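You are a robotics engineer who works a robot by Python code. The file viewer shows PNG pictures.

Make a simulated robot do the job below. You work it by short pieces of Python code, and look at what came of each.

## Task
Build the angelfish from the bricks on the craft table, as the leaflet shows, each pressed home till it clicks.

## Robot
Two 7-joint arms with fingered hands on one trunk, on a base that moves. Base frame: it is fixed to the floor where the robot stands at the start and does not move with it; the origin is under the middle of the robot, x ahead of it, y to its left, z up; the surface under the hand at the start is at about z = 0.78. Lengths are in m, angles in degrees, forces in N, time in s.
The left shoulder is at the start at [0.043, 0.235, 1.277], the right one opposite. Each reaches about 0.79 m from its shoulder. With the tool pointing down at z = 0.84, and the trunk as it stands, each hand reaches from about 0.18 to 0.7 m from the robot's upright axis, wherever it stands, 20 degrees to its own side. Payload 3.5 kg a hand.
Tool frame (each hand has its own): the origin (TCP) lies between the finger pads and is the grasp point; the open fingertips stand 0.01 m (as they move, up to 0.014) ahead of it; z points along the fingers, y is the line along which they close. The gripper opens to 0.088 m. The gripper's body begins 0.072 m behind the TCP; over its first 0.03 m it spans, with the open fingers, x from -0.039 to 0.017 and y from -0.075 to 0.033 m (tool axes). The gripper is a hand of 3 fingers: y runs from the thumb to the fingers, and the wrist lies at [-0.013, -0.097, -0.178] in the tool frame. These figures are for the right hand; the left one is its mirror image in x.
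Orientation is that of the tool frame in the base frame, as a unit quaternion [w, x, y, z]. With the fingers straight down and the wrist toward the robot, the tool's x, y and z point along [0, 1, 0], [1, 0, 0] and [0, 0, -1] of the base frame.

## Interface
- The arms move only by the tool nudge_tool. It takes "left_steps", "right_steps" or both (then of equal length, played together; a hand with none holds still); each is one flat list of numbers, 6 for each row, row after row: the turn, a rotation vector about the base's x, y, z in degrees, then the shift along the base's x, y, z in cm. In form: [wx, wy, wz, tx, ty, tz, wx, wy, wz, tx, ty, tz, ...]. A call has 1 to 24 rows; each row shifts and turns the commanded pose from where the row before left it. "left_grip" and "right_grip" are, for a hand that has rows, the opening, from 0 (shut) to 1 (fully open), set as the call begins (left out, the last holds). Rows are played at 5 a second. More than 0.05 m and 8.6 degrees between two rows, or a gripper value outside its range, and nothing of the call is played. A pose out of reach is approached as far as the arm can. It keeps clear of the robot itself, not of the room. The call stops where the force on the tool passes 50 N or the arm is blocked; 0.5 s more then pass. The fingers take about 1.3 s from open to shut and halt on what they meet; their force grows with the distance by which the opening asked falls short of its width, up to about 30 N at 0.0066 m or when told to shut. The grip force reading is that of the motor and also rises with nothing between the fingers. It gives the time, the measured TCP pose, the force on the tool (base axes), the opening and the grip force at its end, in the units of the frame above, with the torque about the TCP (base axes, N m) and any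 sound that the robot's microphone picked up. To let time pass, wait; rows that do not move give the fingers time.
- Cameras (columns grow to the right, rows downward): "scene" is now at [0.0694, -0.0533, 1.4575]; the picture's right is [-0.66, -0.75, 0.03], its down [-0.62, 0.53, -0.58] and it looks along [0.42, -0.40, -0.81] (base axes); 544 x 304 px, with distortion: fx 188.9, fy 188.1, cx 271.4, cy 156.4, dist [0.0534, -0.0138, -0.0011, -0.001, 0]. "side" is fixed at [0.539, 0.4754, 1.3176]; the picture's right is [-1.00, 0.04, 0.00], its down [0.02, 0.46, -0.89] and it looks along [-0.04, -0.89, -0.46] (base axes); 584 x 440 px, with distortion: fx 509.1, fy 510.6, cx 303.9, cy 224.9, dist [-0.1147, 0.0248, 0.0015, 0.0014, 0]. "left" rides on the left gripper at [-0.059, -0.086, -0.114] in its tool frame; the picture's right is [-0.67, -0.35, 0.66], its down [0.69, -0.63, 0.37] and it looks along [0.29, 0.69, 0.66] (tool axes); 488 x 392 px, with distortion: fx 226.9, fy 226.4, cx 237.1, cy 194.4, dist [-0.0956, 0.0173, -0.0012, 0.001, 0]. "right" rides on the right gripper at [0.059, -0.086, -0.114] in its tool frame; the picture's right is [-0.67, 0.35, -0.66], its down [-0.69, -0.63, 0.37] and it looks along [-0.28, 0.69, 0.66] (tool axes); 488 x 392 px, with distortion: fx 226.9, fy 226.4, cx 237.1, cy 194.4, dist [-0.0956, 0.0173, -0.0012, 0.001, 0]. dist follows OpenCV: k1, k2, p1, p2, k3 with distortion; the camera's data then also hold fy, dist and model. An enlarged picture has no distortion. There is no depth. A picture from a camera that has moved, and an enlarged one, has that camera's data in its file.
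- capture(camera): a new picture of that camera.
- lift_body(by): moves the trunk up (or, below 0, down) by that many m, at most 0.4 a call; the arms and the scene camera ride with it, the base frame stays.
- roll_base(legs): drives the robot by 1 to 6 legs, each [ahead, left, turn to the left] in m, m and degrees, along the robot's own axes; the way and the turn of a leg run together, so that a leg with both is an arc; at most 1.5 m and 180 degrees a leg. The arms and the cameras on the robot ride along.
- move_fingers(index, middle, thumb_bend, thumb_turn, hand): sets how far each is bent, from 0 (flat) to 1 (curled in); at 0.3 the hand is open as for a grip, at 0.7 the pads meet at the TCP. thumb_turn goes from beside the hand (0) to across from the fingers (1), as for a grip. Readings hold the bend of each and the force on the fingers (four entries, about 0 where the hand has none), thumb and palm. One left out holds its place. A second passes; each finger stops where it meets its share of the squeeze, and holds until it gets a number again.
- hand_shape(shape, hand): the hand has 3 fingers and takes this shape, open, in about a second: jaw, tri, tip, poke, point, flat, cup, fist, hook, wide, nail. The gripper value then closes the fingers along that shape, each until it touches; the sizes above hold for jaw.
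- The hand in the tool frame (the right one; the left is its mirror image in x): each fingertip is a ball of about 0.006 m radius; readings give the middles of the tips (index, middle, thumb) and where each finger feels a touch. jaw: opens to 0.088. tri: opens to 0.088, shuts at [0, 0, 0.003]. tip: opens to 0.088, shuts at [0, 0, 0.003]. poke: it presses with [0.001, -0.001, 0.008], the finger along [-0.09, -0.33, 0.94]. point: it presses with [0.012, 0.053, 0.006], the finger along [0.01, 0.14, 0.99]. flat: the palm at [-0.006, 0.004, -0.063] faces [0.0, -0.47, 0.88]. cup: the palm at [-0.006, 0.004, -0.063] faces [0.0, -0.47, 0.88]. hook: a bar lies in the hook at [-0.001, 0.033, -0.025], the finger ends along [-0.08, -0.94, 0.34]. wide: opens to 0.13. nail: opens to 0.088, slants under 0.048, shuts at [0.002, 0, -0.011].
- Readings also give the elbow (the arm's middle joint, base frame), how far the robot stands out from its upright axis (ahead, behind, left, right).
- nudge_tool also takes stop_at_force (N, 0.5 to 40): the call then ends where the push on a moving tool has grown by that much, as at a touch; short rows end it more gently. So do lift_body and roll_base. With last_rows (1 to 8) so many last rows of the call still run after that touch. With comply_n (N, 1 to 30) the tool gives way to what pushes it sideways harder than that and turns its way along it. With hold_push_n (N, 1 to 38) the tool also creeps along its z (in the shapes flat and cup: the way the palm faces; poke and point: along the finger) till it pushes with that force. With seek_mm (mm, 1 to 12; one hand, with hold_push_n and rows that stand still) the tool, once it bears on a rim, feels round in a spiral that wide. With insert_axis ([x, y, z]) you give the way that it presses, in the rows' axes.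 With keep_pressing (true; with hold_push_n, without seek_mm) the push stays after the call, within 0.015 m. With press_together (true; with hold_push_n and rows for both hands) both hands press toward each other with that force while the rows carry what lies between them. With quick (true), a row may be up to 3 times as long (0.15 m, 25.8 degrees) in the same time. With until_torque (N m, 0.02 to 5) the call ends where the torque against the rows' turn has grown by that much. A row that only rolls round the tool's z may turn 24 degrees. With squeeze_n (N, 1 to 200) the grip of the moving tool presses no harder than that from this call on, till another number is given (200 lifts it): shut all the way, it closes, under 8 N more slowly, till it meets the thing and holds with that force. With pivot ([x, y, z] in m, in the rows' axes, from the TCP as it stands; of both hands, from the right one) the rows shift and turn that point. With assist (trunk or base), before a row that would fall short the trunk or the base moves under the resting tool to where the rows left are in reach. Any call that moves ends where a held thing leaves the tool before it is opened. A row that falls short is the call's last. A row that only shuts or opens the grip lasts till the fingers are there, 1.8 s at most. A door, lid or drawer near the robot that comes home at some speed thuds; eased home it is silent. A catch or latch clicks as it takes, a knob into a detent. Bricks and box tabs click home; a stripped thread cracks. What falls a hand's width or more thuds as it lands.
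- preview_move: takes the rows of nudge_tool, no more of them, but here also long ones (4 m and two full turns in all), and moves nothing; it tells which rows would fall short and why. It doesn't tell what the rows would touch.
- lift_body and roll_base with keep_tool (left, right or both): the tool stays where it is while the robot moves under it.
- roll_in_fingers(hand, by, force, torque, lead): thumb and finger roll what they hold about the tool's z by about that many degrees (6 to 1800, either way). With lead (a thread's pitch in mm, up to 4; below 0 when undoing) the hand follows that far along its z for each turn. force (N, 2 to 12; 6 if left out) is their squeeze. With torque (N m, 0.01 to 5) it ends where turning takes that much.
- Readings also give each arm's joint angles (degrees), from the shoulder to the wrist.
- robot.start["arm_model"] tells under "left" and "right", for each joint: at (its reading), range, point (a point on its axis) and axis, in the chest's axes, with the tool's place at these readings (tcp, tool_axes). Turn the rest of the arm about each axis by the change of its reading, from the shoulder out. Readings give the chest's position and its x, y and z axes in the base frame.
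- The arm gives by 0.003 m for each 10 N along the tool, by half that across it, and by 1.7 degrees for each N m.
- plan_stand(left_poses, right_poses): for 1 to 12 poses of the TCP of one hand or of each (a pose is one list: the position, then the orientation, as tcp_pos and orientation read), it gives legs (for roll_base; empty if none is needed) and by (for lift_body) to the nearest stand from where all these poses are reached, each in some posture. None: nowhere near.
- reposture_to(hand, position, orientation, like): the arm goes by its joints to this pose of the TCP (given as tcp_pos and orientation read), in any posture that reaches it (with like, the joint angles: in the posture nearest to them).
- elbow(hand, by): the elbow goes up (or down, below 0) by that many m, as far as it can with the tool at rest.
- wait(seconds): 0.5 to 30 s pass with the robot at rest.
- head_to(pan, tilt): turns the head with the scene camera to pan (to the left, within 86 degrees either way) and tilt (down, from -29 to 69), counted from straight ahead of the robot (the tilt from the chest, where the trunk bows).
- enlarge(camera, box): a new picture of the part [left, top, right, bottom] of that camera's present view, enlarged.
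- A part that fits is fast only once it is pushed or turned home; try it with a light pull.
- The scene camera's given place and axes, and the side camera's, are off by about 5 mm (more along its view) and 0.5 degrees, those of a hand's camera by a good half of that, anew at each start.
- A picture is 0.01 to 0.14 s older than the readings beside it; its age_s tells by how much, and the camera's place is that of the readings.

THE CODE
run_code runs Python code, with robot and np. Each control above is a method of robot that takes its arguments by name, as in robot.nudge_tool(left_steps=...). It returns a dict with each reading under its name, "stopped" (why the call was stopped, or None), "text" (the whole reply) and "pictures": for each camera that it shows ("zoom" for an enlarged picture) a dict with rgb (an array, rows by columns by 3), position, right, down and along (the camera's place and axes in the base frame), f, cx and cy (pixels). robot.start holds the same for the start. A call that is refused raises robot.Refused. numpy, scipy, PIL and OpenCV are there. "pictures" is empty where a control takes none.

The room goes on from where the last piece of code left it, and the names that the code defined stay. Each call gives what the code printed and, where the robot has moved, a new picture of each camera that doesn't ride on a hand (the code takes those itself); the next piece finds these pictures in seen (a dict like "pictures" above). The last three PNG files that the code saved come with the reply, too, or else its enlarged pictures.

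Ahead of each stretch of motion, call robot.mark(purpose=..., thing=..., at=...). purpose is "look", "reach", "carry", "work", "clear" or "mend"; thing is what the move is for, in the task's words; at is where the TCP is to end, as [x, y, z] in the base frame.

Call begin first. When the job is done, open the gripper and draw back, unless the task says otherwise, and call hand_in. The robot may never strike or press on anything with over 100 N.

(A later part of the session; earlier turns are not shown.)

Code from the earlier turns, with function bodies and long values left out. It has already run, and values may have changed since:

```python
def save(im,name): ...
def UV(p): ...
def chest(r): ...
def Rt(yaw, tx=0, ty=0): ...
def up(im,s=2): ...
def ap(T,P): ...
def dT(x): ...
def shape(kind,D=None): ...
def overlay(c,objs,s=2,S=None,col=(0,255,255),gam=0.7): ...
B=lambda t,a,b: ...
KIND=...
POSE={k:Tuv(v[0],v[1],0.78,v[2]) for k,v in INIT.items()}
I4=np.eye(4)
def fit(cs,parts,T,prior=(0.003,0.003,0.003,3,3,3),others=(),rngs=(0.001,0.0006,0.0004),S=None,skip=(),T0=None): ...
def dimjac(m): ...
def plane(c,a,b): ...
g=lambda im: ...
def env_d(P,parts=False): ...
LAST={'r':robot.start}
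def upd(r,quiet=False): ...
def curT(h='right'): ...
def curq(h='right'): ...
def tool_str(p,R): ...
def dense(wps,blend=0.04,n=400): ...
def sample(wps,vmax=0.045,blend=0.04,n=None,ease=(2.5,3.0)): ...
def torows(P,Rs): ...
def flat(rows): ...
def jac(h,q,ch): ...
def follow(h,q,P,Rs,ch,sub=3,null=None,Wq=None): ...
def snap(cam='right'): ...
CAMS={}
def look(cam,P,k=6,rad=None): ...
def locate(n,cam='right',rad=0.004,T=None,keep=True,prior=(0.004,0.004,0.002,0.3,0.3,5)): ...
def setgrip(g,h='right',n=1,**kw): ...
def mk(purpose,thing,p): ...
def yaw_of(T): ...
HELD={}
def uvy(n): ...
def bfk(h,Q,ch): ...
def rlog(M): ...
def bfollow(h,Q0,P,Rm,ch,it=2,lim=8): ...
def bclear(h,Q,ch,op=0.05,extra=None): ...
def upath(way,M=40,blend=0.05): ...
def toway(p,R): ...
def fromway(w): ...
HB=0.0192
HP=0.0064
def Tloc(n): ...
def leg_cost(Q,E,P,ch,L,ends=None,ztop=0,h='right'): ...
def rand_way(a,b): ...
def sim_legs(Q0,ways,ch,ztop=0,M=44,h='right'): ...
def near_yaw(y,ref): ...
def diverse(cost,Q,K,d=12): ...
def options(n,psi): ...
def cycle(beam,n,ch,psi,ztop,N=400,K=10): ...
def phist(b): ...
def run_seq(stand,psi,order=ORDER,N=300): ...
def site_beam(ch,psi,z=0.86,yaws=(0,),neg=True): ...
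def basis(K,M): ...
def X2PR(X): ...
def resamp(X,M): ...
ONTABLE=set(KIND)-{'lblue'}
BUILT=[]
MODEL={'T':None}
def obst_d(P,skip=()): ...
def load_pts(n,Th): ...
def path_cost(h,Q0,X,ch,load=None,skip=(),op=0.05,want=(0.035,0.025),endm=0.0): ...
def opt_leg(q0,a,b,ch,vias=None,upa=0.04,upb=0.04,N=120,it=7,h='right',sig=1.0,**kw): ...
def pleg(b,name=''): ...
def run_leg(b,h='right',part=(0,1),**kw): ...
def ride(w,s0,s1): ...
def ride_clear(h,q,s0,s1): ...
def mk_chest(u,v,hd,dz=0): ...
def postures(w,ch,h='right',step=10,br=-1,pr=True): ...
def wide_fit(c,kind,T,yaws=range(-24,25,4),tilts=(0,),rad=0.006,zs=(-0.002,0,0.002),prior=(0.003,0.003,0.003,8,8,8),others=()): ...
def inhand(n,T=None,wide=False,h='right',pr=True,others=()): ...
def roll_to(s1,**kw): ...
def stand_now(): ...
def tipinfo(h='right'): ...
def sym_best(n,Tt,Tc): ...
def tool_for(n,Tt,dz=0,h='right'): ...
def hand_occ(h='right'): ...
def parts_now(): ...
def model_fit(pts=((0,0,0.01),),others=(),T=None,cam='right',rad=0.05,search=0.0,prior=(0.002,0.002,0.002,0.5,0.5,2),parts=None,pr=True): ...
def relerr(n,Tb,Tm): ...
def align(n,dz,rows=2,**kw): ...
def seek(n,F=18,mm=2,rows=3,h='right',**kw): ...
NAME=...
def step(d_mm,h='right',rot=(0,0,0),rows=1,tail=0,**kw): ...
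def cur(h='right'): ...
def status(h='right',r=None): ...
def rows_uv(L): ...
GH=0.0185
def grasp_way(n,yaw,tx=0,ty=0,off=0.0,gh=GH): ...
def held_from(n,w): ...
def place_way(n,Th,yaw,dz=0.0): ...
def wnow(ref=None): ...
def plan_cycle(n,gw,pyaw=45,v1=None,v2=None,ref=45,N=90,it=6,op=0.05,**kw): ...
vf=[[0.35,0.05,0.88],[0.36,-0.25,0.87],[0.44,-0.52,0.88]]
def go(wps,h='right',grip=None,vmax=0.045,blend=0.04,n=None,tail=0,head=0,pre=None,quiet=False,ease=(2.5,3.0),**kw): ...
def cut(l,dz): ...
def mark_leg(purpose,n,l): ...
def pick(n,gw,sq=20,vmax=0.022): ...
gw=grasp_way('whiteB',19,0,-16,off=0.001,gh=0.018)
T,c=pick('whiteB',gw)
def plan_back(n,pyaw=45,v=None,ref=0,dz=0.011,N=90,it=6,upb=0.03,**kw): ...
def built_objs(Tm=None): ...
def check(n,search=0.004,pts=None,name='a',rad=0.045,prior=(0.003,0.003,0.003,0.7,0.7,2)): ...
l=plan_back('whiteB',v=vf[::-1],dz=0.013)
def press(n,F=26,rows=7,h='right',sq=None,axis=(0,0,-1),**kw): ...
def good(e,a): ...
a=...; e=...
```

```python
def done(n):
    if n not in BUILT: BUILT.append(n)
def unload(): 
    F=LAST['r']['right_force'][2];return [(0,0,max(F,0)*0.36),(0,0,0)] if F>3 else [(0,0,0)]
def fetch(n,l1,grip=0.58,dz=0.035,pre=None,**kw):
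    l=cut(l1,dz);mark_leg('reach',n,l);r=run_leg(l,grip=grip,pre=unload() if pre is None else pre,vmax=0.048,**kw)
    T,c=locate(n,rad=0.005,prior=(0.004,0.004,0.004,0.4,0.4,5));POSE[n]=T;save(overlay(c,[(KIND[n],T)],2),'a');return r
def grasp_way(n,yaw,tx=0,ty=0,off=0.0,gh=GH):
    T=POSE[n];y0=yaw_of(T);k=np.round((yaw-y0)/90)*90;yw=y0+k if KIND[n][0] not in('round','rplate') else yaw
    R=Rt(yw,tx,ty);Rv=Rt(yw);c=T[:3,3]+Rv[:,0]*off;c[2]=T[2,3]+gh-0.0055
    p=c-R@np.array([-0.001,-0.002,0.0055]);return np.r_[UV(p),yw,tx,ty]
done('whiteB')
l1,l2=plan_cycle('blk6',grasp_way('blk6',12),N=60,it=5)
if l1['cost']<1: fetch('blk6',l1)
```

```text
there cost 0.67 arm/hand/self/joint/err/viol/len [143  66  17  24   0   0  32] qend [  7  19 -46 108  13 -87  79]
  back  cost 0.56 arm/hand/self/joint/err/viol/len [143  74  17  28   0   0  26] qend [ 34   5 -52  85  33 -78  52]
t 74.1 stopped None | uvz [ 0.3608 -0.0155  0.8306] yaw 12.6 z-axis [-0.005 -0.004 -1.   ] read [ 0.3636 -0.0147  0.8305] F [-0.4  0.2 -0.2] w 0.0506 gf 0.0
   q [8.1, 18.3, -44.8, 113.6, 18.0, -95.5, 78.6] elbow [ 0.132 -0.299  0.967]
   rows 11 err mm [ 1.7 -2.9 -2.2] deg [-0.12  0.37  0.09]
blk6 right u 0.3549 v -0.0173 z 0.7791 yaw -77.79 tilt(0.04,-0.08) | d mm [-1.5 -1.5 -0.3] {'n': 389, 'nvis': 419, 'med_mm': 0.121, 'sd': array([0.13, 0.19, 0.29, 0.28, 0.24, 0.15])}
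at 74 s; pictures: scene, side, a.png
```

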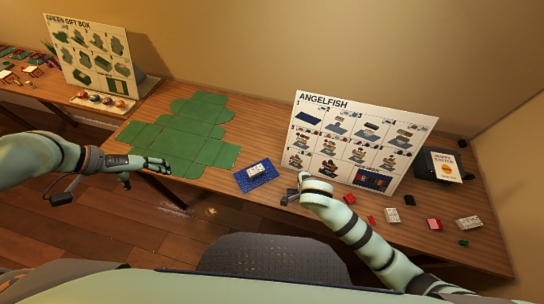

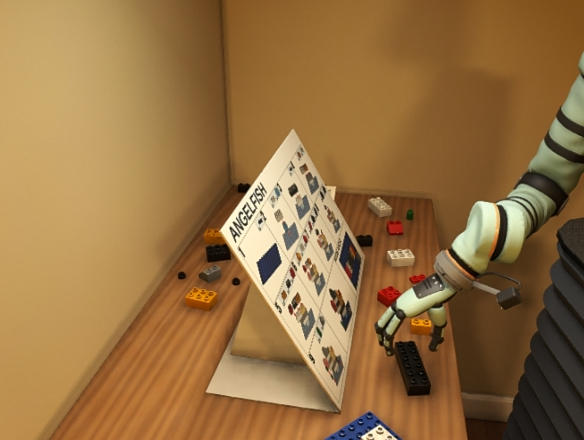

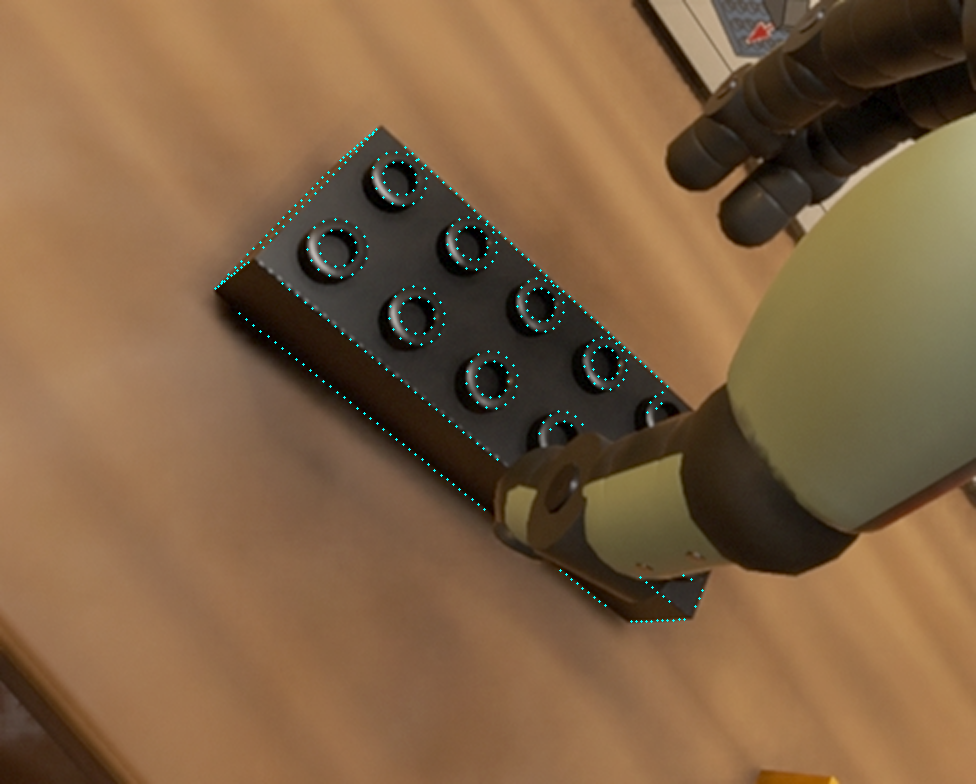

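```python
T,c=pick('blk6',grasp_way('blk6',12,gh=0.018))
l=plan_back('blk6',dz=0.012,N=60,it=5)
if l['cost']<1.2:
    mark_leg('carry','blk6',l);run_leg(l,vmax=0.048);e,a=check('blk6')
```

```text
t 74.9 stopped None | uvz [ 0.3586 -0.0146  0.7969] yaw 12.3 z-axis [ 0.001  0.002 -1.   ] read [ 0.3568 -0.012   0.796 ] F [ 0.4  0.1 -0.2] w 0.0506 gf 0.1
   q [7.5, 18.9, -47.4, 108.0, 12.7, -87.8, 79.8] elbow [ 0.13  -0.305  0.968]
   rows 2 err mm [ 2.   1.3 -0.2] deg [ 0.1  -0.08  0.06]
t 76.4 stopped None | uvz [ 0.3584 -0.0146  0.7971] yaw 12.3 z-axis [ 0.001  0.002 -1.   ] read [ 0.3566 -0.012   0.7962] F [-0.2  0.2 -0.4] w 0.0259 gf 20.4
   q [7.5, 19.0, -47.4, 108.1, 12.7, -87.8, 79.8] elbow [ 0.132 -0.304  0.968]
   tips [[0.004, 0.0177, 0.0032], [-0.0096, 0.0182, 0.0036], [0.0015, -0.0216, 0.0024]] ff [8.6, 4.6, 0.0, 0.0, 13.2, 0.0]
held blk6 u 0.3560 v -0.0171 z 0.7792 yaw -78.68 tilt(0.12,0.10) in tool mm [-1.9  -2.95 17.9 ] x-axis [-1.    -0.017 -0.003] z [ 0.003  0.004 -1.   ] {'n': 297, 'nvis': 339, 'med_mm': 0.126, 'sd': array([0.15, 0.25, 0.29, 0.39, 0.32, 0.2 ])}
  back  cost 0.51 arm/hand/self/joint/err/viol/len [142  73  19  29   0   0  25] qend [ 35   6 -53  86  34 -78  52]
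t 78.5 stopped None | uvz [0.3886 0.1659 0.8548] yaw 46.8 z-axis [-0.008  0.004 -1.   ] read [0.387  0.1679 0.8542] F [0.6 0.  0.4] w 0.0231 gf 19.7
   q [39.3, 8.6, -57.8, 87.2, 36.9, -77.5, 58.4] elbow [ 0.265 -0.193  1.027]
   rows 8 err mm [-1.7 -0.2  0.5] deg [-0.03  0.39 -0.01]
held blk6 u 0.3882 v 0.1622 z 0.8371 yaw -44.35 tilt(-0.37,0.24) in tool mm [-2.38 -2.93 17.7 ] x-axis [-1.    -0.02  -0.016] z [ 0.016 -0.004 -1.   ] {'n': 322, 'nvis': 339, 'med_mm': 0.138, 'sd': array([0.14, 0.23, 0.28, 0.38, 0.31, 0.19])}
model right u 0.3903 v 0.1629 z 0.7789 yaw -44.22 tilt(0.15,-0.05) | d mm [ 0.8  0.2 -0.8] {'n': 1951, 'nvis': 2051, 'med_mm': 0.114, 'sd': array([0.03, 0.05, 0.08, 0.09, 0.08, 0.03])}
  >> blk6 off its seat (col,row,up) mm [-1.19 -2.06 13.41] deg [ 0.15 -0.57 -0.13]
at 78 s; pictures: scene, side, a.png
```

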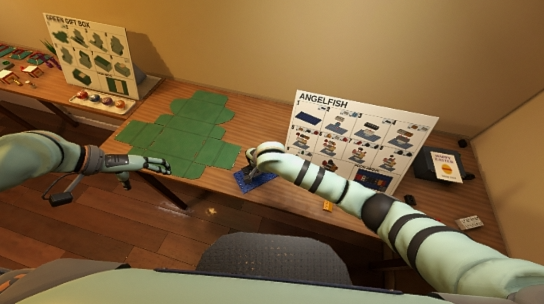

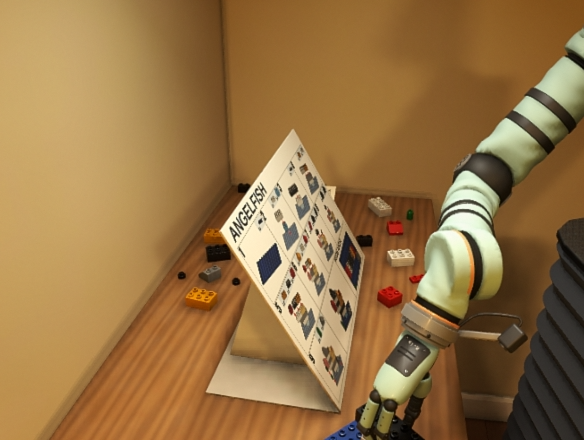

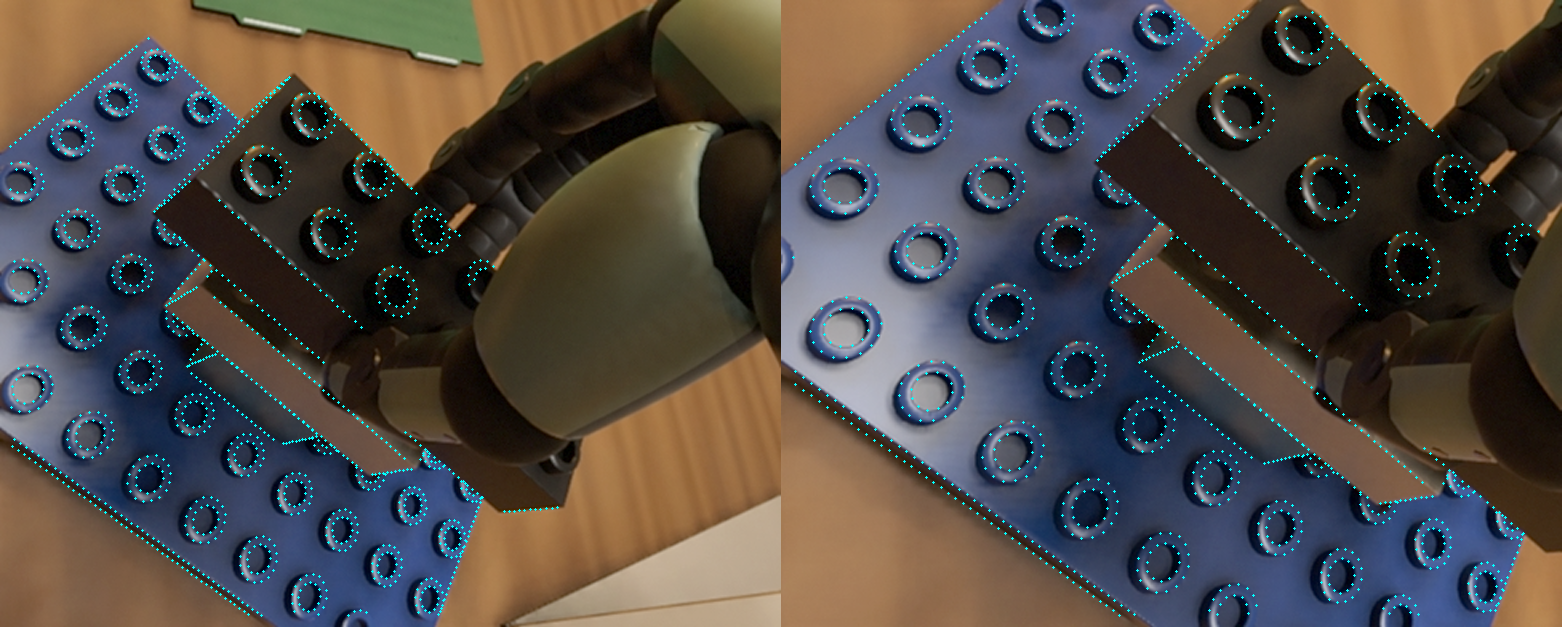

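```python
def seat(n,F=24,sq=26,rows=7,dz=0.005,tries=2):
    for k in range(tries):
        mk('carry',NAME[n],tool_for(n,MODEL['T']@Tloc(n),dz)[0]);align(n,dz,rows=2 if k==0 else 1);e,a=check(n,search=0.0024)
        if good(e,a): break
    else: print('not aligned');return False
    r=press(n,F,sq=sq,rows=rows);e,a=check(n)
    ok='click' in r['text'] and abs(e[2])<0.0006 and np.abs(a[:2]).max()<1.3
    print('SEATED' if ok else 'NOT SURE',[l for l in r['text'].split('\n') if 'heard' in l])
    if ok: done(n)
    return ok
def good(e,a): return np.linalg.norm(e[:2])<0.0009 and abs(a[2])<1.3 and np.abs(a[:2]).max()<2.5
seat('blk6',F=30,sq=30,rows=8)
```

```text
t 79.3 stopped None | uvz [0.3924 0.1671 0.8468] yaw 46.7 z-axis [-0.012  0.011 -1.   ] read [0.3918 0.1671 0.845 ] F [ 0.3 -0.6 -0.4] w 0.0228 gf 20.3
   q [39.2, 8.5, -58.1, 85.3, 36.1, -74.7, 57.3] elbow [ 0.262 -0.192  1.024]
   rows 2 err mm [1.4 0.7 0.4] deg [ 0.1  -0.31 -0.18]
held blk6 u 0.3918 v 0.1635 z 0.8291 yaw -44.33 tilt(-0.15,-0.15) in tool mm [-2.34 -2.98 17.62] x-axis [-1.    -0.019 -0.016] z [ 0.016 -0.004 -1.   ] {'n': 323, 'nvis': 339, 'med_mm': 0.137, 'sd': array([0.14, 0.23, 0.28, 0.37, 0.32, 0.19])}
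model right u 0.3904 v 0.1634 z 0.7797 yaw -44.23 tilt(0.31,-0.01) | d mm [0.1 0.5 0.8] {'n': 1929, 'nvis': 2020, 'med_mm': 0.12, 'sd': array([0.03, 0.04, 0.08, 0.08, 0.08, 0.03])}
  >> blk6 off its seat (col,row,up) mm [0.7  0.88 4.65] deg [ 0.42 -0.24 -0.11]
t 80.0 stopped None | uvz [0.3913 0.1676 0.8452] yaw 46.7 z-axis [-0.02   0.007 -1.   ] read [0.3897 0.1693 0.8454] F [-0.5  0.1 -0.5] w 0.0228 gf 20.1
   q [39.3, 8.3, -58.0, 85.2, 36.7, -75.1, 57.3] elbow [ 0.265 -0.192  1.026]
   rows 1 err mm [-0.   0.6 -1.9] deg [-0.08 -0.   -0.13]
held blk6 u 0.3906 v 0.1640 z 0.8276 yaw -44.35 tilt(0.40,0.06) in tool mm [-2.31 -3.03 17.62] x-axis [-1.    -0.018 -0.015] z [ 0.015 -0.003 -1.   ] {'n': 320, 'nvis': 339, 'med_mm': 0.132, 'sd': array([0.15, 0.23, 0.28, 0.37, 0.32, 0.19])}
model right u 0.3903 v 0.1638 z 0.7782 yaw -44.27 tilt(0.21,0.03) | d mm [-0.1  0.4 -1.5] {'n': 1897, 'nvis': 1988, 'med_mm': 0.114, 'sd': array([0.03, 0.04, 0.08, 0.09, 0.08, 0.03])}
  >> blk6 off its seat (col,row,up) mm [-0.02  0.18  4.53] deg [-0.16  0.11 -0.07]
t 81.7 stopped None | uvz [0.3911 0.1684 0.8376] yaw 46.5 z-axis [-0.015  0.015 -1.   ] read [0.3901 0.1686 0.8367] F [ 1.6 -3.9 25.7] w 0.0216 gf 29.4
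   q [39.0, 7.9, -58.5, 83.0, 35.0, -72.4, 56.6] elbow [ 0.261 -0.189  1.026]
   >> heard: click
   t 81.7 tips [[0.0058, 0.0159, 0.0038], [-0.0078, 0.018, 0.0027], [-0.0007, -0.0211, 0.0019]] ff [19.8, 11.8, 0.0, 0.1, 32.9, 0.0] w 0.0216 gf 29.4
   mean [1.59, -2.94, 19.89] torque [0.02, -0.03, -0.1]
held blk6 u 0.3905 v 0.1648 z 0.8236 yaw -44.05 tilt(-0.41,-0.12) in tool mm [-2.36 -3.07 13.92] x-axis [-1.    -0.009 -0.025] z [ 0.025 -0.006 -1.   ] {'n': 310, 'nvis': 330, 'med_mm': 0.132, 'sd': array([0.14, 0.23, 0.27, 0.36, 0.32, 0.19])}
model right u 0.3900 v 0.1645 z 0.7791 yaw -44.18 tilt(0.33,-0.05) | d mm [-0.3  0.8  0.9] {'n': 1848, 'nvis': 1939, 'med_mm': 0.117, 'sd': array([0.03, 0.05, 0.08, 0.09, 0.08, 0.03])}
  >> blk6 off its seat (col,row,up) mm [-0.03  0.35 -0.29] deg [ 0.57 -0.49  0.13]
SEATED ['heard: click']
at 82 s; pictures: scene, side, a.png
```

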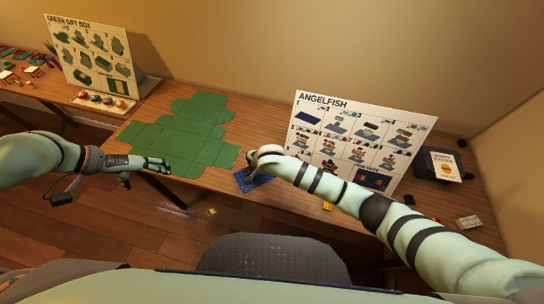

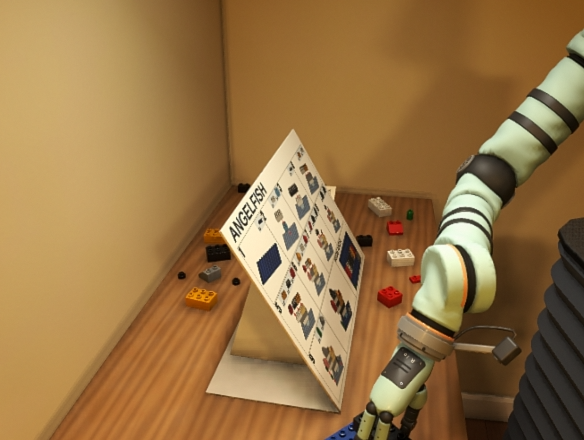

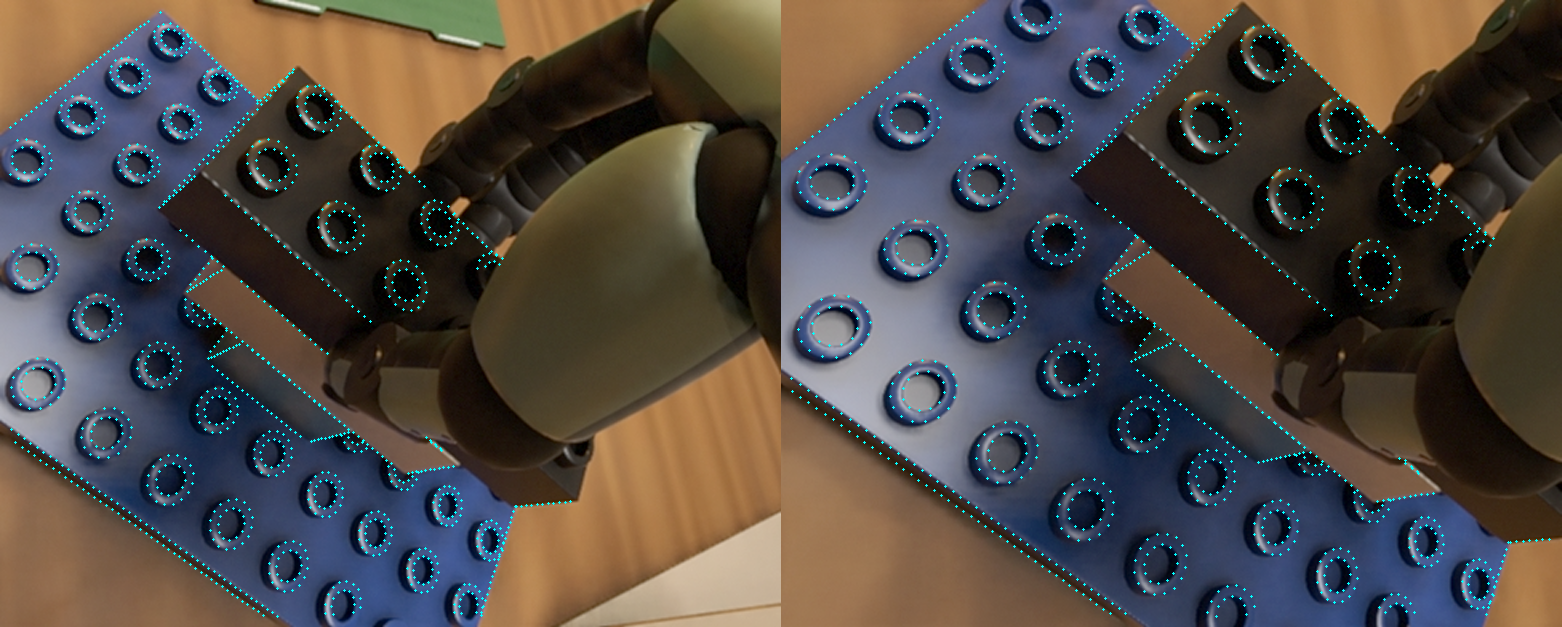

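```python
vf=[[0.36,0.05,0.90],[0.37,-0.25,0.87],[0.40,-0.50,0.87]]
PLN={}
for ty in (-8,-13):
    gw=grasp_way('whiteA',28,0,ty,off=-0.007);print(ty);PLN[ty]=plan_cycle('whiteA',gw,v1=vf,v2=vf[::-1])
```

```text
-8
  there cost 1.62 arm/hand/self/joint/err/viol/len [18 38 72 20  2  0 82] qend [ 17  82 -76  60  14  30  47]
  back  cost 1.56 arm/hand/self/joint/err/viol/len [18 38 91 19  1  0 81] qend [ 50   7 -70  86  39 -85  75]
-13
  there cost 1.01 arm/hand/self/joint/err/viol/len [32 40 76 24  1  0 82] qend [ 11  83 -67  65  19  22  41]
  back  cost 0.98 arm/hand/self/joint/err/viol/len [32 50 65 15  1  0 81] qend [ 43   2 -64  85  31 -91  68]
at 82 s; pictures: none, as the robot has not moved
```

```python
_pc=path_cost
def path_cost(h,Q0,X,ch,sing=0.02,**kw):
    cost,Q,info=_pc(h,Q0,X,ch,**kw);s=np.abs(Q[...,5]).min(1)
    return cost+sing*np.maximum(22-s,0),Q,np.c_[info,s]
gw=grasp_way('whiteA',28,0,-12,off=-0.007)
l1,l2=plan_cycle('whiteA',gw,v1=vf,v2=vf[::-1],it=8,N=100);print(l1['Q'][::5].round().astype(int))
```

```text
there cost 1.53 arm/hand/self/joint/err/viol/len [29 47 76 20  1  0 82  2] qend [ 11  83 -67  64  15  23  44]
  back  cost 1.50 arm/hand/self/joint/err/viol/len [29 47 67 19  1  0 81  1] qend [ 43   2 -64  85  32 -91  67]
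[[ 39   8 -58  83  35 -72  56]
 [ 40  11 -54  94  42 -85  60]
 [ 32  23 -52 107  42 -87  61]
 [ 23  37 -48 118  40 -83  61]
 [ 12  52 -43 123  36 -72  60]
 [  0  67 -36 123  32 -55  58]
 [-10  80 -31 115  28 -33  54]
 [-12  89 -34 101  28 -11  47]
 [  3  91 -56  83  25  10  43]
 [ 11  83 -67  64  15  23  44]]
at 82 s; pictures: none, as the robot has not moved
```

```python
path_cost=_pc
fetch('whiteA',l1);print(bclear('right',curq()[None],chest(LAST['r'])))
```

```text
t 87.1 stopped None | uvz [ 0.4169 -0.5608  0.8235] yaw 28.2 z-axis [ 0.089 -0.187 -0.978] read [ 0.4171 -0.5601  0.8236] F [ 0.2 -0.7  0. ] w 0.0505 gf 0.1
   q [8.3, 89.7, -63.4, 76.2, 21.1, 16.4, 42.7] elbow [ 0.157 -0.526  1.231]
   rows 21 err mm [ 0.1 -2.8 -3.4] deg [-0.44  0.55  0.68]
whiteA right u 0.4154 v -0.5757 z 0.7784 yaw -62.01 tilt(-0.17,0.13) | d mm [ 0.5 -2.  -1. ] {'n': 280, 'nvis': 289, 'med_mm': 0.089, 'sd': array([0.22, 0.21, 0.31, 0.24, 0.24, 0.16])}
(array([0.0486]), array([0.0665]), array([0.3362]), array([57.3]))
at 87 s; pictures: scene, side, a.png
```

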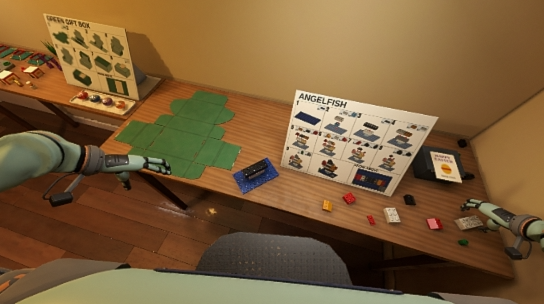

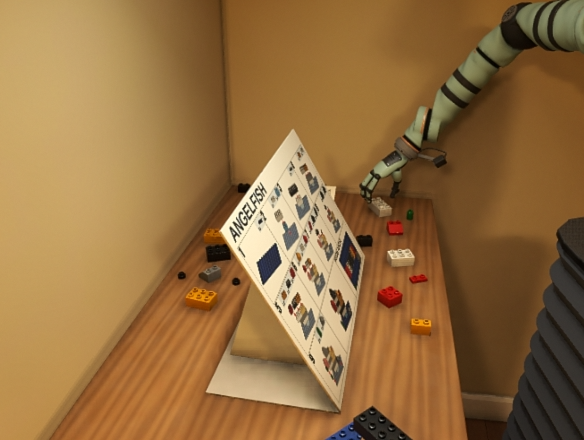

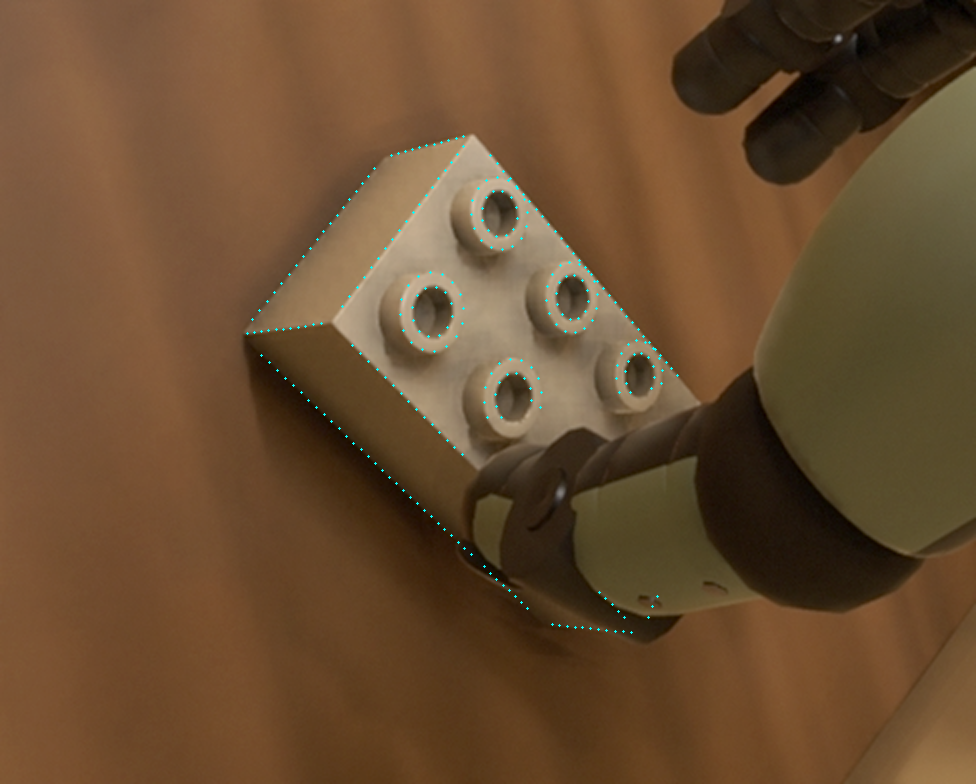

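```python
def pick(n,gw,sq=20,vmax=0.02,shut=0):
    p,R=fromway(gw);mk('reach',NAME[n],p);p0=cur()[0];hgt=p0[2]-p[2]
    wp=[(p+[0,0,hgt*0.55],R),(p,R)] if np.linalg.norm((p0-p)[:2])>0.004 else [(p,R)]
    go(wp,vmax=vmax,blend=0.008);setgrip(shut,squeeze_n=sq);ONTABLE.discard(n)
    T,c=inhand(n,POSE[n]);return T,c
T,c=pick('whiteA',grasp_way('whiteA',28,0,-12,off=-0.008,gh=0.018))
l=plan_back('whiteA',v=vf[::-1],dz=0.012)
if l['cost']<1.4:
    mark_leg('carry','whiteA',l);run_leg(l,vmax=0.048);e,a=check('whiteA')
```

```text
t 88.2 stopped None | uvz [ 0.4178 -0.5785  0.7977] yaw 27.9 z-axis [ 0.095 -0.181 -0.979] read [ 0.4181 -0.5781  0.7967] F [-0.2 -0.7  0.9] w 0.0505 gf 0.0
   q [10.4, 83.6, -66.4, 65.4, 17.3, 22.5, 42.4] elbow [ 0.165 -0.52   1.203]
   rows 3 err mm [-2.2  1.4  1.7] deg [ 0.16  0.1  -0.13]
t 89.7 stopped None | uvz [ 0.4183 -0.579   0.798 ] yaw 27.8 z-axis [ 0.096 -0.182 -0.979] read [ 0.4186 -0.5785  0.797 ] F [ 0.1  0.1 -0.2] w 0.0267 gf 19.8
   q [10.5, 83.6, -66.4, 65.3, 17.3, 22.5, 42.5] elbow [ 0.165 -0.52   1.203]
   tips [[0.0048, 0.0174, 0.0024], [-0.0094, 0.018, 0.0029], [-0.0009, -0.0209, 0.0017]] ff [10.4, 5.2, 0.0, 0.0, 15.5, 0.1]
held whiteA u 0.4143 v -0.5758 z 0.7801 yaw -62.82 tilt(-0.69,-0.13) in tool mm [ 8.19 -2.06 16.5 ] x-axis [-0.979 -0.012  0.202] z [-0.202 -0.012 -0.979] {'n': 270, 'nvis': 271, 'med_mm': 0.068, 'sd': array([0.17, 0.25, 0.24, 0.28, 0.25, 0.18])}
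  back  cost 1.18 arm/hand/self/joint/err/viol/len [27 45 92 18  1  0 81] qend [ 49   5 -69  86  38 -91  73]
t 94.9 stopped None | uvz [0.3735 0.1868 0.8729] yaw 46.5 z-axis [ 0.132 -0.145 -0.981] read [0.373  0.1866 0.8731] F [-0.1  0.1  0.1] w 0.0223 gf 20.0
   q [47.7, 4.2, -67.4, 85.9, 36.7, -91.1, 71.7] elbow [ 0.285 -0.155  1.05 ]
   rows 20 err mm [ 0.9  1.7 -0.1] deg [0.12 0.06 0.01]
held whiteA u 0.3681 v 0.1879 z 0.8545 yaw -44.41 tilt(0.80,0.98) in tool mm [ 8.19 -2.69 17.21] x-axis [-0.981 -0.016  0.194] z [-0.194  0.007 -0.981] {'n': 268, 'nvis': 274, 'med_mm': 0.077, 'sd': array([0.17, 0.24, 0.24, 0.29, 0.26, 0.18])}
model right u 0.3892 v 0.1640 z 0.7787 yaw -43.67 tilt(0.32,0.04) | d mm [-0.8 -0.6 -0.3] {'n': 2457, 'nvis': 2544, 'med_mm': 0.118, 'sd': array([0.04, 0.04, 0.09, 0.06, 0.07, 0.03])}
  >> whiteA off its seat (col,row,up) mm [-0.12  2.38 11.63] deg [-1.01 -0.31 -0.75]
at 95 s; pictures: scene, side, a.png
```

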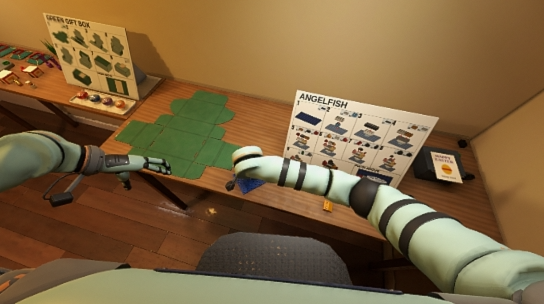

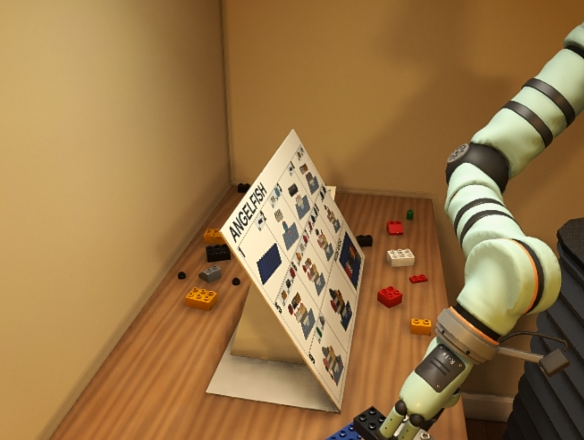

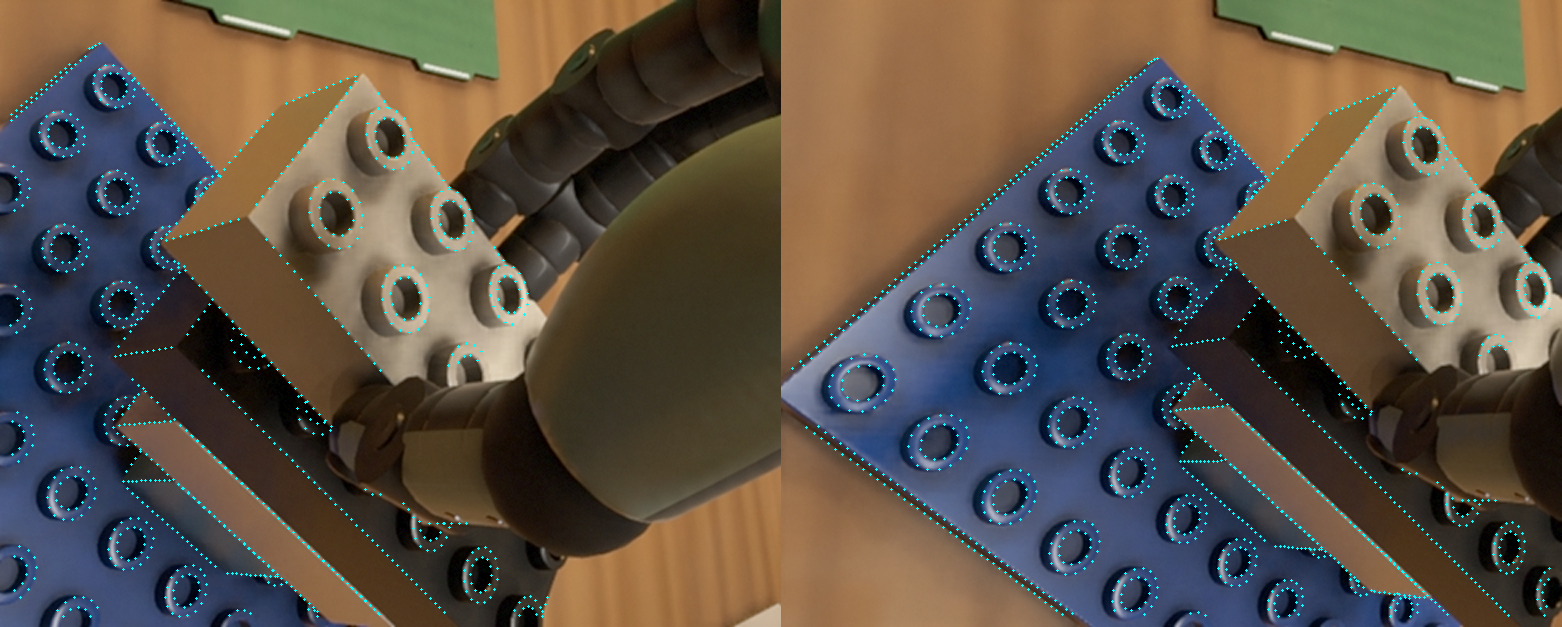

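```python
seat('whiteA',F=15,sq=22,rows=7)
```

```text
t 95.6 stopped None | uvz [0.3725 0.1827 0.8667] yaw 47.0 z-axis [ 0.143 -0.13  -0.981] read [0.3724 0.1829 0.8655] F [-0.1 -0.3 -0.2] w 0.0223 gf 20.1
   q [47.0, 5.0, -68.5, 86.3, 34.8, -89.1, 71.5] elbow [ 0.28  -0.161  1.049]
   rows 2 err mm [ 0.8 -2.   0.4] deg [-0.17 -0.12 -0.23]
held whiteA u 0.3672 v 0.1840 z 0.8483 yaw -43.95 tilt(0.31,0.26) in tool mm [ 8.25 -2.77 17.16] x-axis [-0.981 -0.017  0.194] z [-0.194  0.009 -0.981] {'n': 269, 'nvis': 274, 'med_mm': 0.069, 'sd': array([0.17, 0.25, 0.24, 0.29, 0.26, 0.19])}
model right u 0.3897 v 0.1627 z 0.7792 yaw -43.64 tilt(0.38,-0.09) | d mm [ 0.5 -1.2  0.5] {'n': 2272, 'nvis': 2347, 'med_mm': 0.129, 'sd': array([0.04, 0.05, 0.1 , 0.07, 0.09, 0.04])}
  >> whiteA off its seat (col,row,up) mm [ 0.6  -0.36  4.86] deg [-0.2  -0.3  -0.32]
t 97.2 stopped None | uvz [0.372  0.1839 0.8615] yaw 47.0 z-axis [ 0.149 -0.131 -0.98 ] read [0.3704 0.185  0.8611] F [ 0.3  0.9 13. ] w 0.0238 gf 21.9
   q [46.7, 4.7, -68.9, 85.3, 33.8, -87.9, 71.5] elbow [ 0.279 -0.16   1.048]
   t 97.2 tips [[0.0058, 0.0168, 0.0027], [-0.0091, 0.0171, 0.003], [-0.0001, -0.0203, 0.0013]] ff [14.7, 9.2, 0.0, 0.0, 23.1, 0.0] w 0.0238 gf 21.9
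   mean [0.4, 0.19, 10.54] torque [-0.07, -0.01, -0.02]
held whiteA u 0.3671 v 0.1849 z 0.8443 yaw -43.33 tilt(-2.93,2.68) in tool mm [ 7.62 -2.71 16.01] x-axis [-0.991 -0.005  0.13 ] z [-0.13   0.005 -0.991] {'n': 267, 'nvis': 274, 'med_mm': 0.072, 'sd': array([0.16, 0.25, 0.24, 0.3 , 0.26, 0.19])}
model right u 0.3909 v 0.1622 z 0.7791 yaw -43.65 tilt(0.33,0.16) | d mm [ 1.2 -0.5 -0.1] {'n': 2244, 'nvis': 2331, 'med_mm': 0.132, 'sd': array([0.05, 0.05, 0.09, 0.07, 0.08, 0.04])}
  >> whiteA off its seat (col,row,up) mm [-1.02 -0.39  1.12] deg [ 0.41 -4.1   0.31]
NOT SURE []
at 97 s; pictures: scene, side, a.png
```

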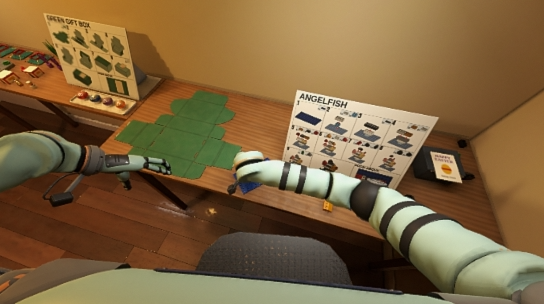

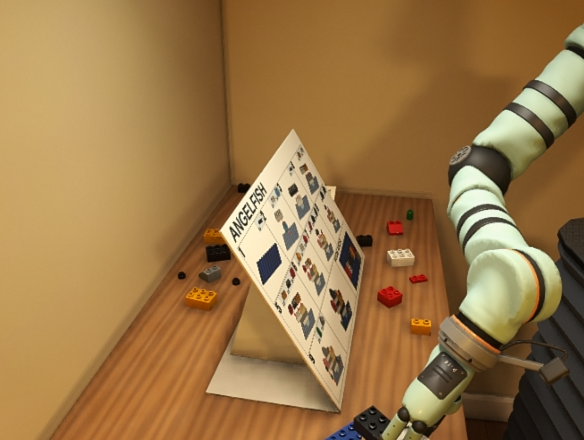

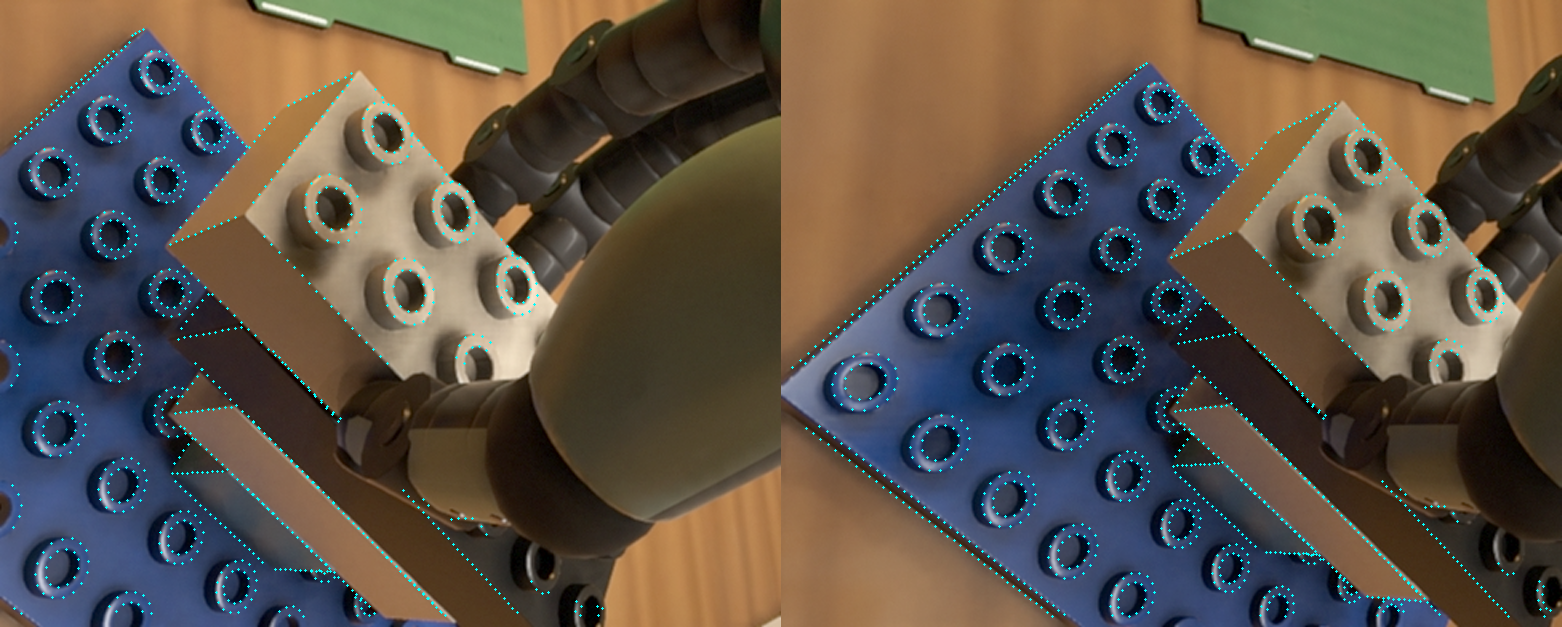

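```python
def press_check(n,F,sq=26,rows=5,**kw):
    r=press(n,F,sq=sq,rows=rows,**kw);e,a=check(n)
    ok='click' in r['text'] and abs(e[2])<0.0008 and np.abs(a[:2]).max()<1.5
    print('SEATED' if ok else 'NOT SURE',[l for l in r['text'].split('\n') if 'heard' in l])
    if ok: done(n)
    return ok
press_check('whiteA',23,sq=28)
```

```text
t 98.4 stopped None | uvz [0.3688 0.1851 0.8585] yaw 47.1 z-axis [ 0.15  -0.129 -0.98 ] read [0.3697 0.1851 0.8571] F [-2.4 -0.2 21.5] w 0.0224 gf 28.0
   q [46.6, 4.3, -69.3, 84.4, 33.2, -86.9, 71.2] elbow [ 0.279 -0.158  1.044]
   >> heard: click, pop, pop
   t 98.4 tips [[0.004, 0.0165, 0.0028], [-0.0097, 0.0183, 0.0028], [-0.0006, -0.0196, 0.002]] ff [17.6, 11.3, 0.0, 0.0, 29.7, 0.0] w 0.0224 gf 28.0
   mean [-1.25, 0.73, 17.8] torque [-0.03, -0.01, 0.05]
held whiteA u 0.3649 v 0.1857 z 0.8423 yaw -43.40 tilt(-2.35,1.81) in tool mm [ 6.39 -2.28 15.24] x-axis [-0.989 -0.009  0.147] z [-0.147  0.003 -0.989] {'n': 262, 'nvis': 266, 'med_mm': 0.063, 'sd': array([0.15, 0.26, 0.25, 0.3 , 0.26, 0.19])}
model right u 0.3894 v 0.1620 z 0.7793 yaw -43.70 tilt(0.35,0.14) | d mm [-1.5 -0.2  0.2] {'n': 2136, 'nvis': 2270, 'med_mm': 0.13, 'sd': array([0.05, 0.06, 0.09, 0.08, 0.09, 0.04])}
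  >> whiteA off its seat (col,row,up) mm [-2.25 -0.09 -1.12] deg [ 0.64 -3.11  0.3 ]
NOT SURE ['heard: click, pop, pop']
at 98 s; pictures: scene, side, a.png
```

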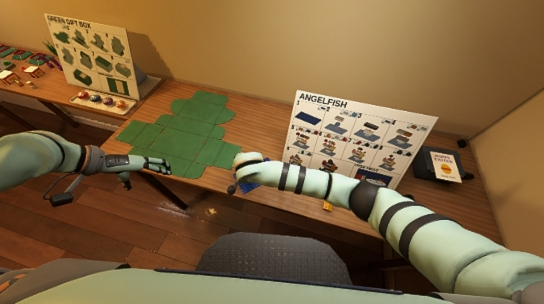

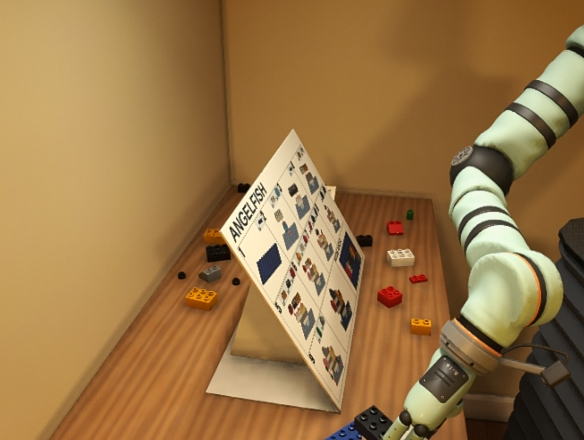

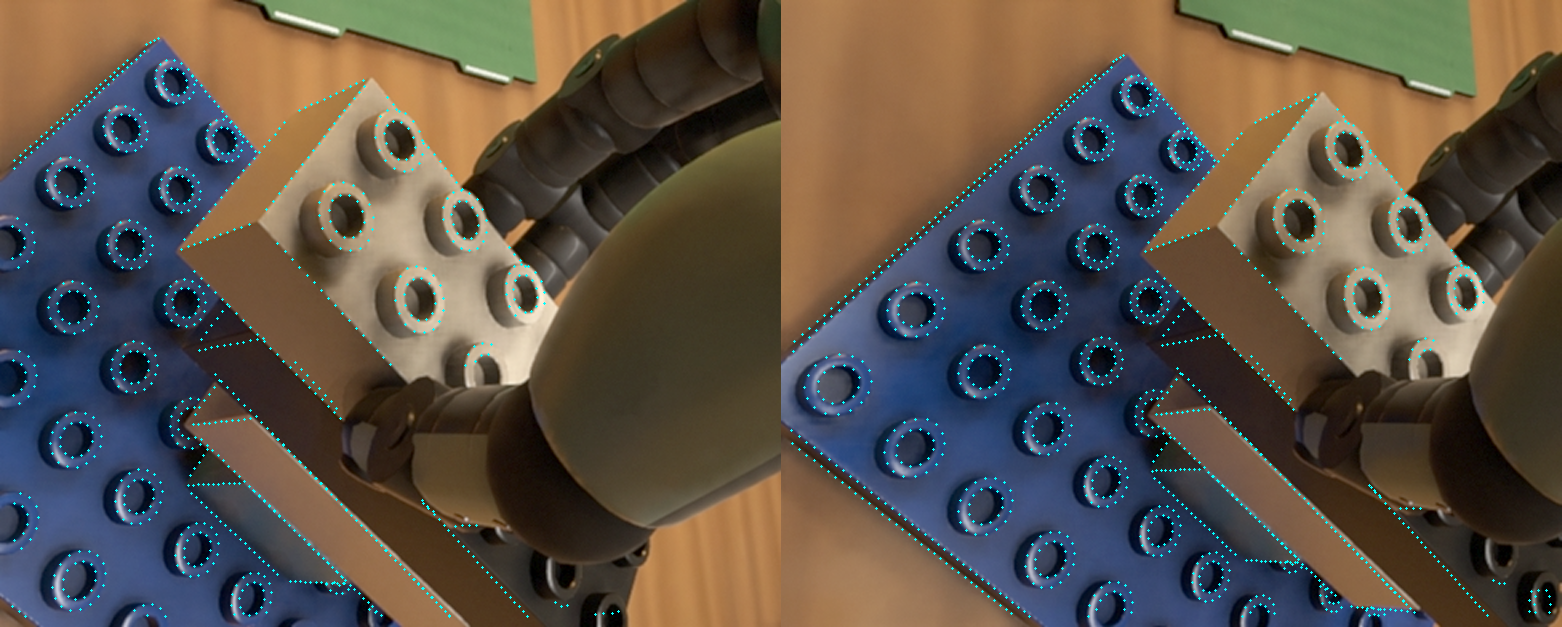

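```python
def MP(c,r,z): return ap(MODEL['T'],[c,r,z])
def myaw(): return yaw_of(MODEL['T'])+90
tg=(MP(0.0165,0.001,HP+3*HB+0.0043+0.0117+0.009),Rt(myaw()))
mk('mend','neck of the angelfish',tg[0])
go([tg],grip=0.52,pre=unload(),vmax=0.02)
def fit_part(n,T=None,cam='right',prior=(0.003,0.003,0.003,4,4,3),parts=None,rad=None,pr=True):
    T=MODEL['T']@Tloc(n) if T is None else T;c=look(cam,ap(T,[0,0,0.01]),rad=rad or shape(KIND[n])['rad']*1.1)
    oth=[(KIND[m],MODEL['T']@Tloc(m)) for m in set(BUILT+['whiteA'])-{n}]+[(KIND['plate'],MODEL['T'])]
    T1,info=fit([c],[(KIND[n],I4)],T,prior=prior,others=oth,rngs=(0.002,0.0012,0.0008,0.0005,0.0003))
    if pr: print(n,info);relerr(n,T1,MODEL['T'])
    return T1,c
Tm,cs=model_fit([(-0.05,-0.02,0.008),(0.0,-0.03,0.008)],parts=[(KIND['plate'],I4)],others=built_objs()[1:]+[(KIND['whiteA'],MODEL['T']@Tloc('whiteA'))],search=0.003);MODEL['T']=Tm
Ts={}
for n,T0 in (('whiteA',MODEL['T']@Tloc('whiteA')@dT([-0.002,0,-0.001,0,-0.05,0])),('blk6',MODEL['T']@Tloc('blk6')@dT([-0.0015,0,0.0008,0,-0.05,0])),('whiteB',None),('lblue',None)): Ts[n],c=fit_part(n,T0)
c=look('right',MP(-0.01,0,0.04),rad=0.06);save(overlay(c,[(KIND['plate'],Tm)]+[(KIND[n],T) for n,T in Ts.items()],2),'a')
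c=look('left',MP(0,0,0.04),k=6);save(up(g(c['rgb'])),'b')
```

```text
t 100.5 stopped None | uvz [0.4055 0.1505 0.867 ] yaw 46.3 z-axis [-0.009  0.    -1.   ] read [0.4045 0.1518 0.8665] F [-0.4  0.   1. ] w 0.0451 gf 0.1
   q [45.7, 14.8, -63.0, 89.4, 42.4, -75.8, 63.9] elbow [ 0.3   -0.212  1.054]
   rows 8 err mm [ 3.  -1.  -1.3] deg [0.01 0.5  0.01]
model right u 0.3918 v 0.1598 z 0.7789 yaw -42.71 tilt(0.26,-0.73) | d mm [ 2.4 -2.1 -0.4] {'n': 1413, 'nvis': 1800, 'med_mm': 0.376, 'sd': array([0.06, 0.07, 0.2 , 0.3 , 0.16, 0.05])}
whiteA {'n': 257, 'nvis': 382, 'med_mm': 0.225, 'sd': array([0.14, 0.26, 0.26, 0.48, 0.41, 0.29])}
  >> whiteA off its seat (col,row,up) mm [-1.21  0.45 -1.94] deg [ 0.01 -3.91 -0.79]
blk6 {'n': 157, 'nvis': 166, 'med_mm': 0.121, 'sd': array([0.26, 0.3 , 0.38, 0.61, 0.85, 0.53])}
  >> blk6 off its seat (col,row,up) mm [0.33 1.38 0.42] deg [-0.14 -2.93 -0.71]
whiteB {'n': 41, 'nvis': 43, 'med_mm': 0.093, 'sd': array([0.41, 0.68, 1.49, 3.86, 1.25, 0.66])}
  >> whiteB off its seat (col,row,up) mm [ 1.1   1.28 -0.51] deg [-0.36 -2.65 -0.76]
lblue {'n': 46, 'nvis': 51, 'med_mm': 0.066, 'sd': array([0.55, 0.52, 1.66, 0.81, 1.31, 0.84])}
  >> lblue off its seat (col,row,up) mm [1.69 0.38 2.15] deg [ 0.26 -1.3  -1.21]
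at 100 s; pictures: scene, side, a.png, b.png
```

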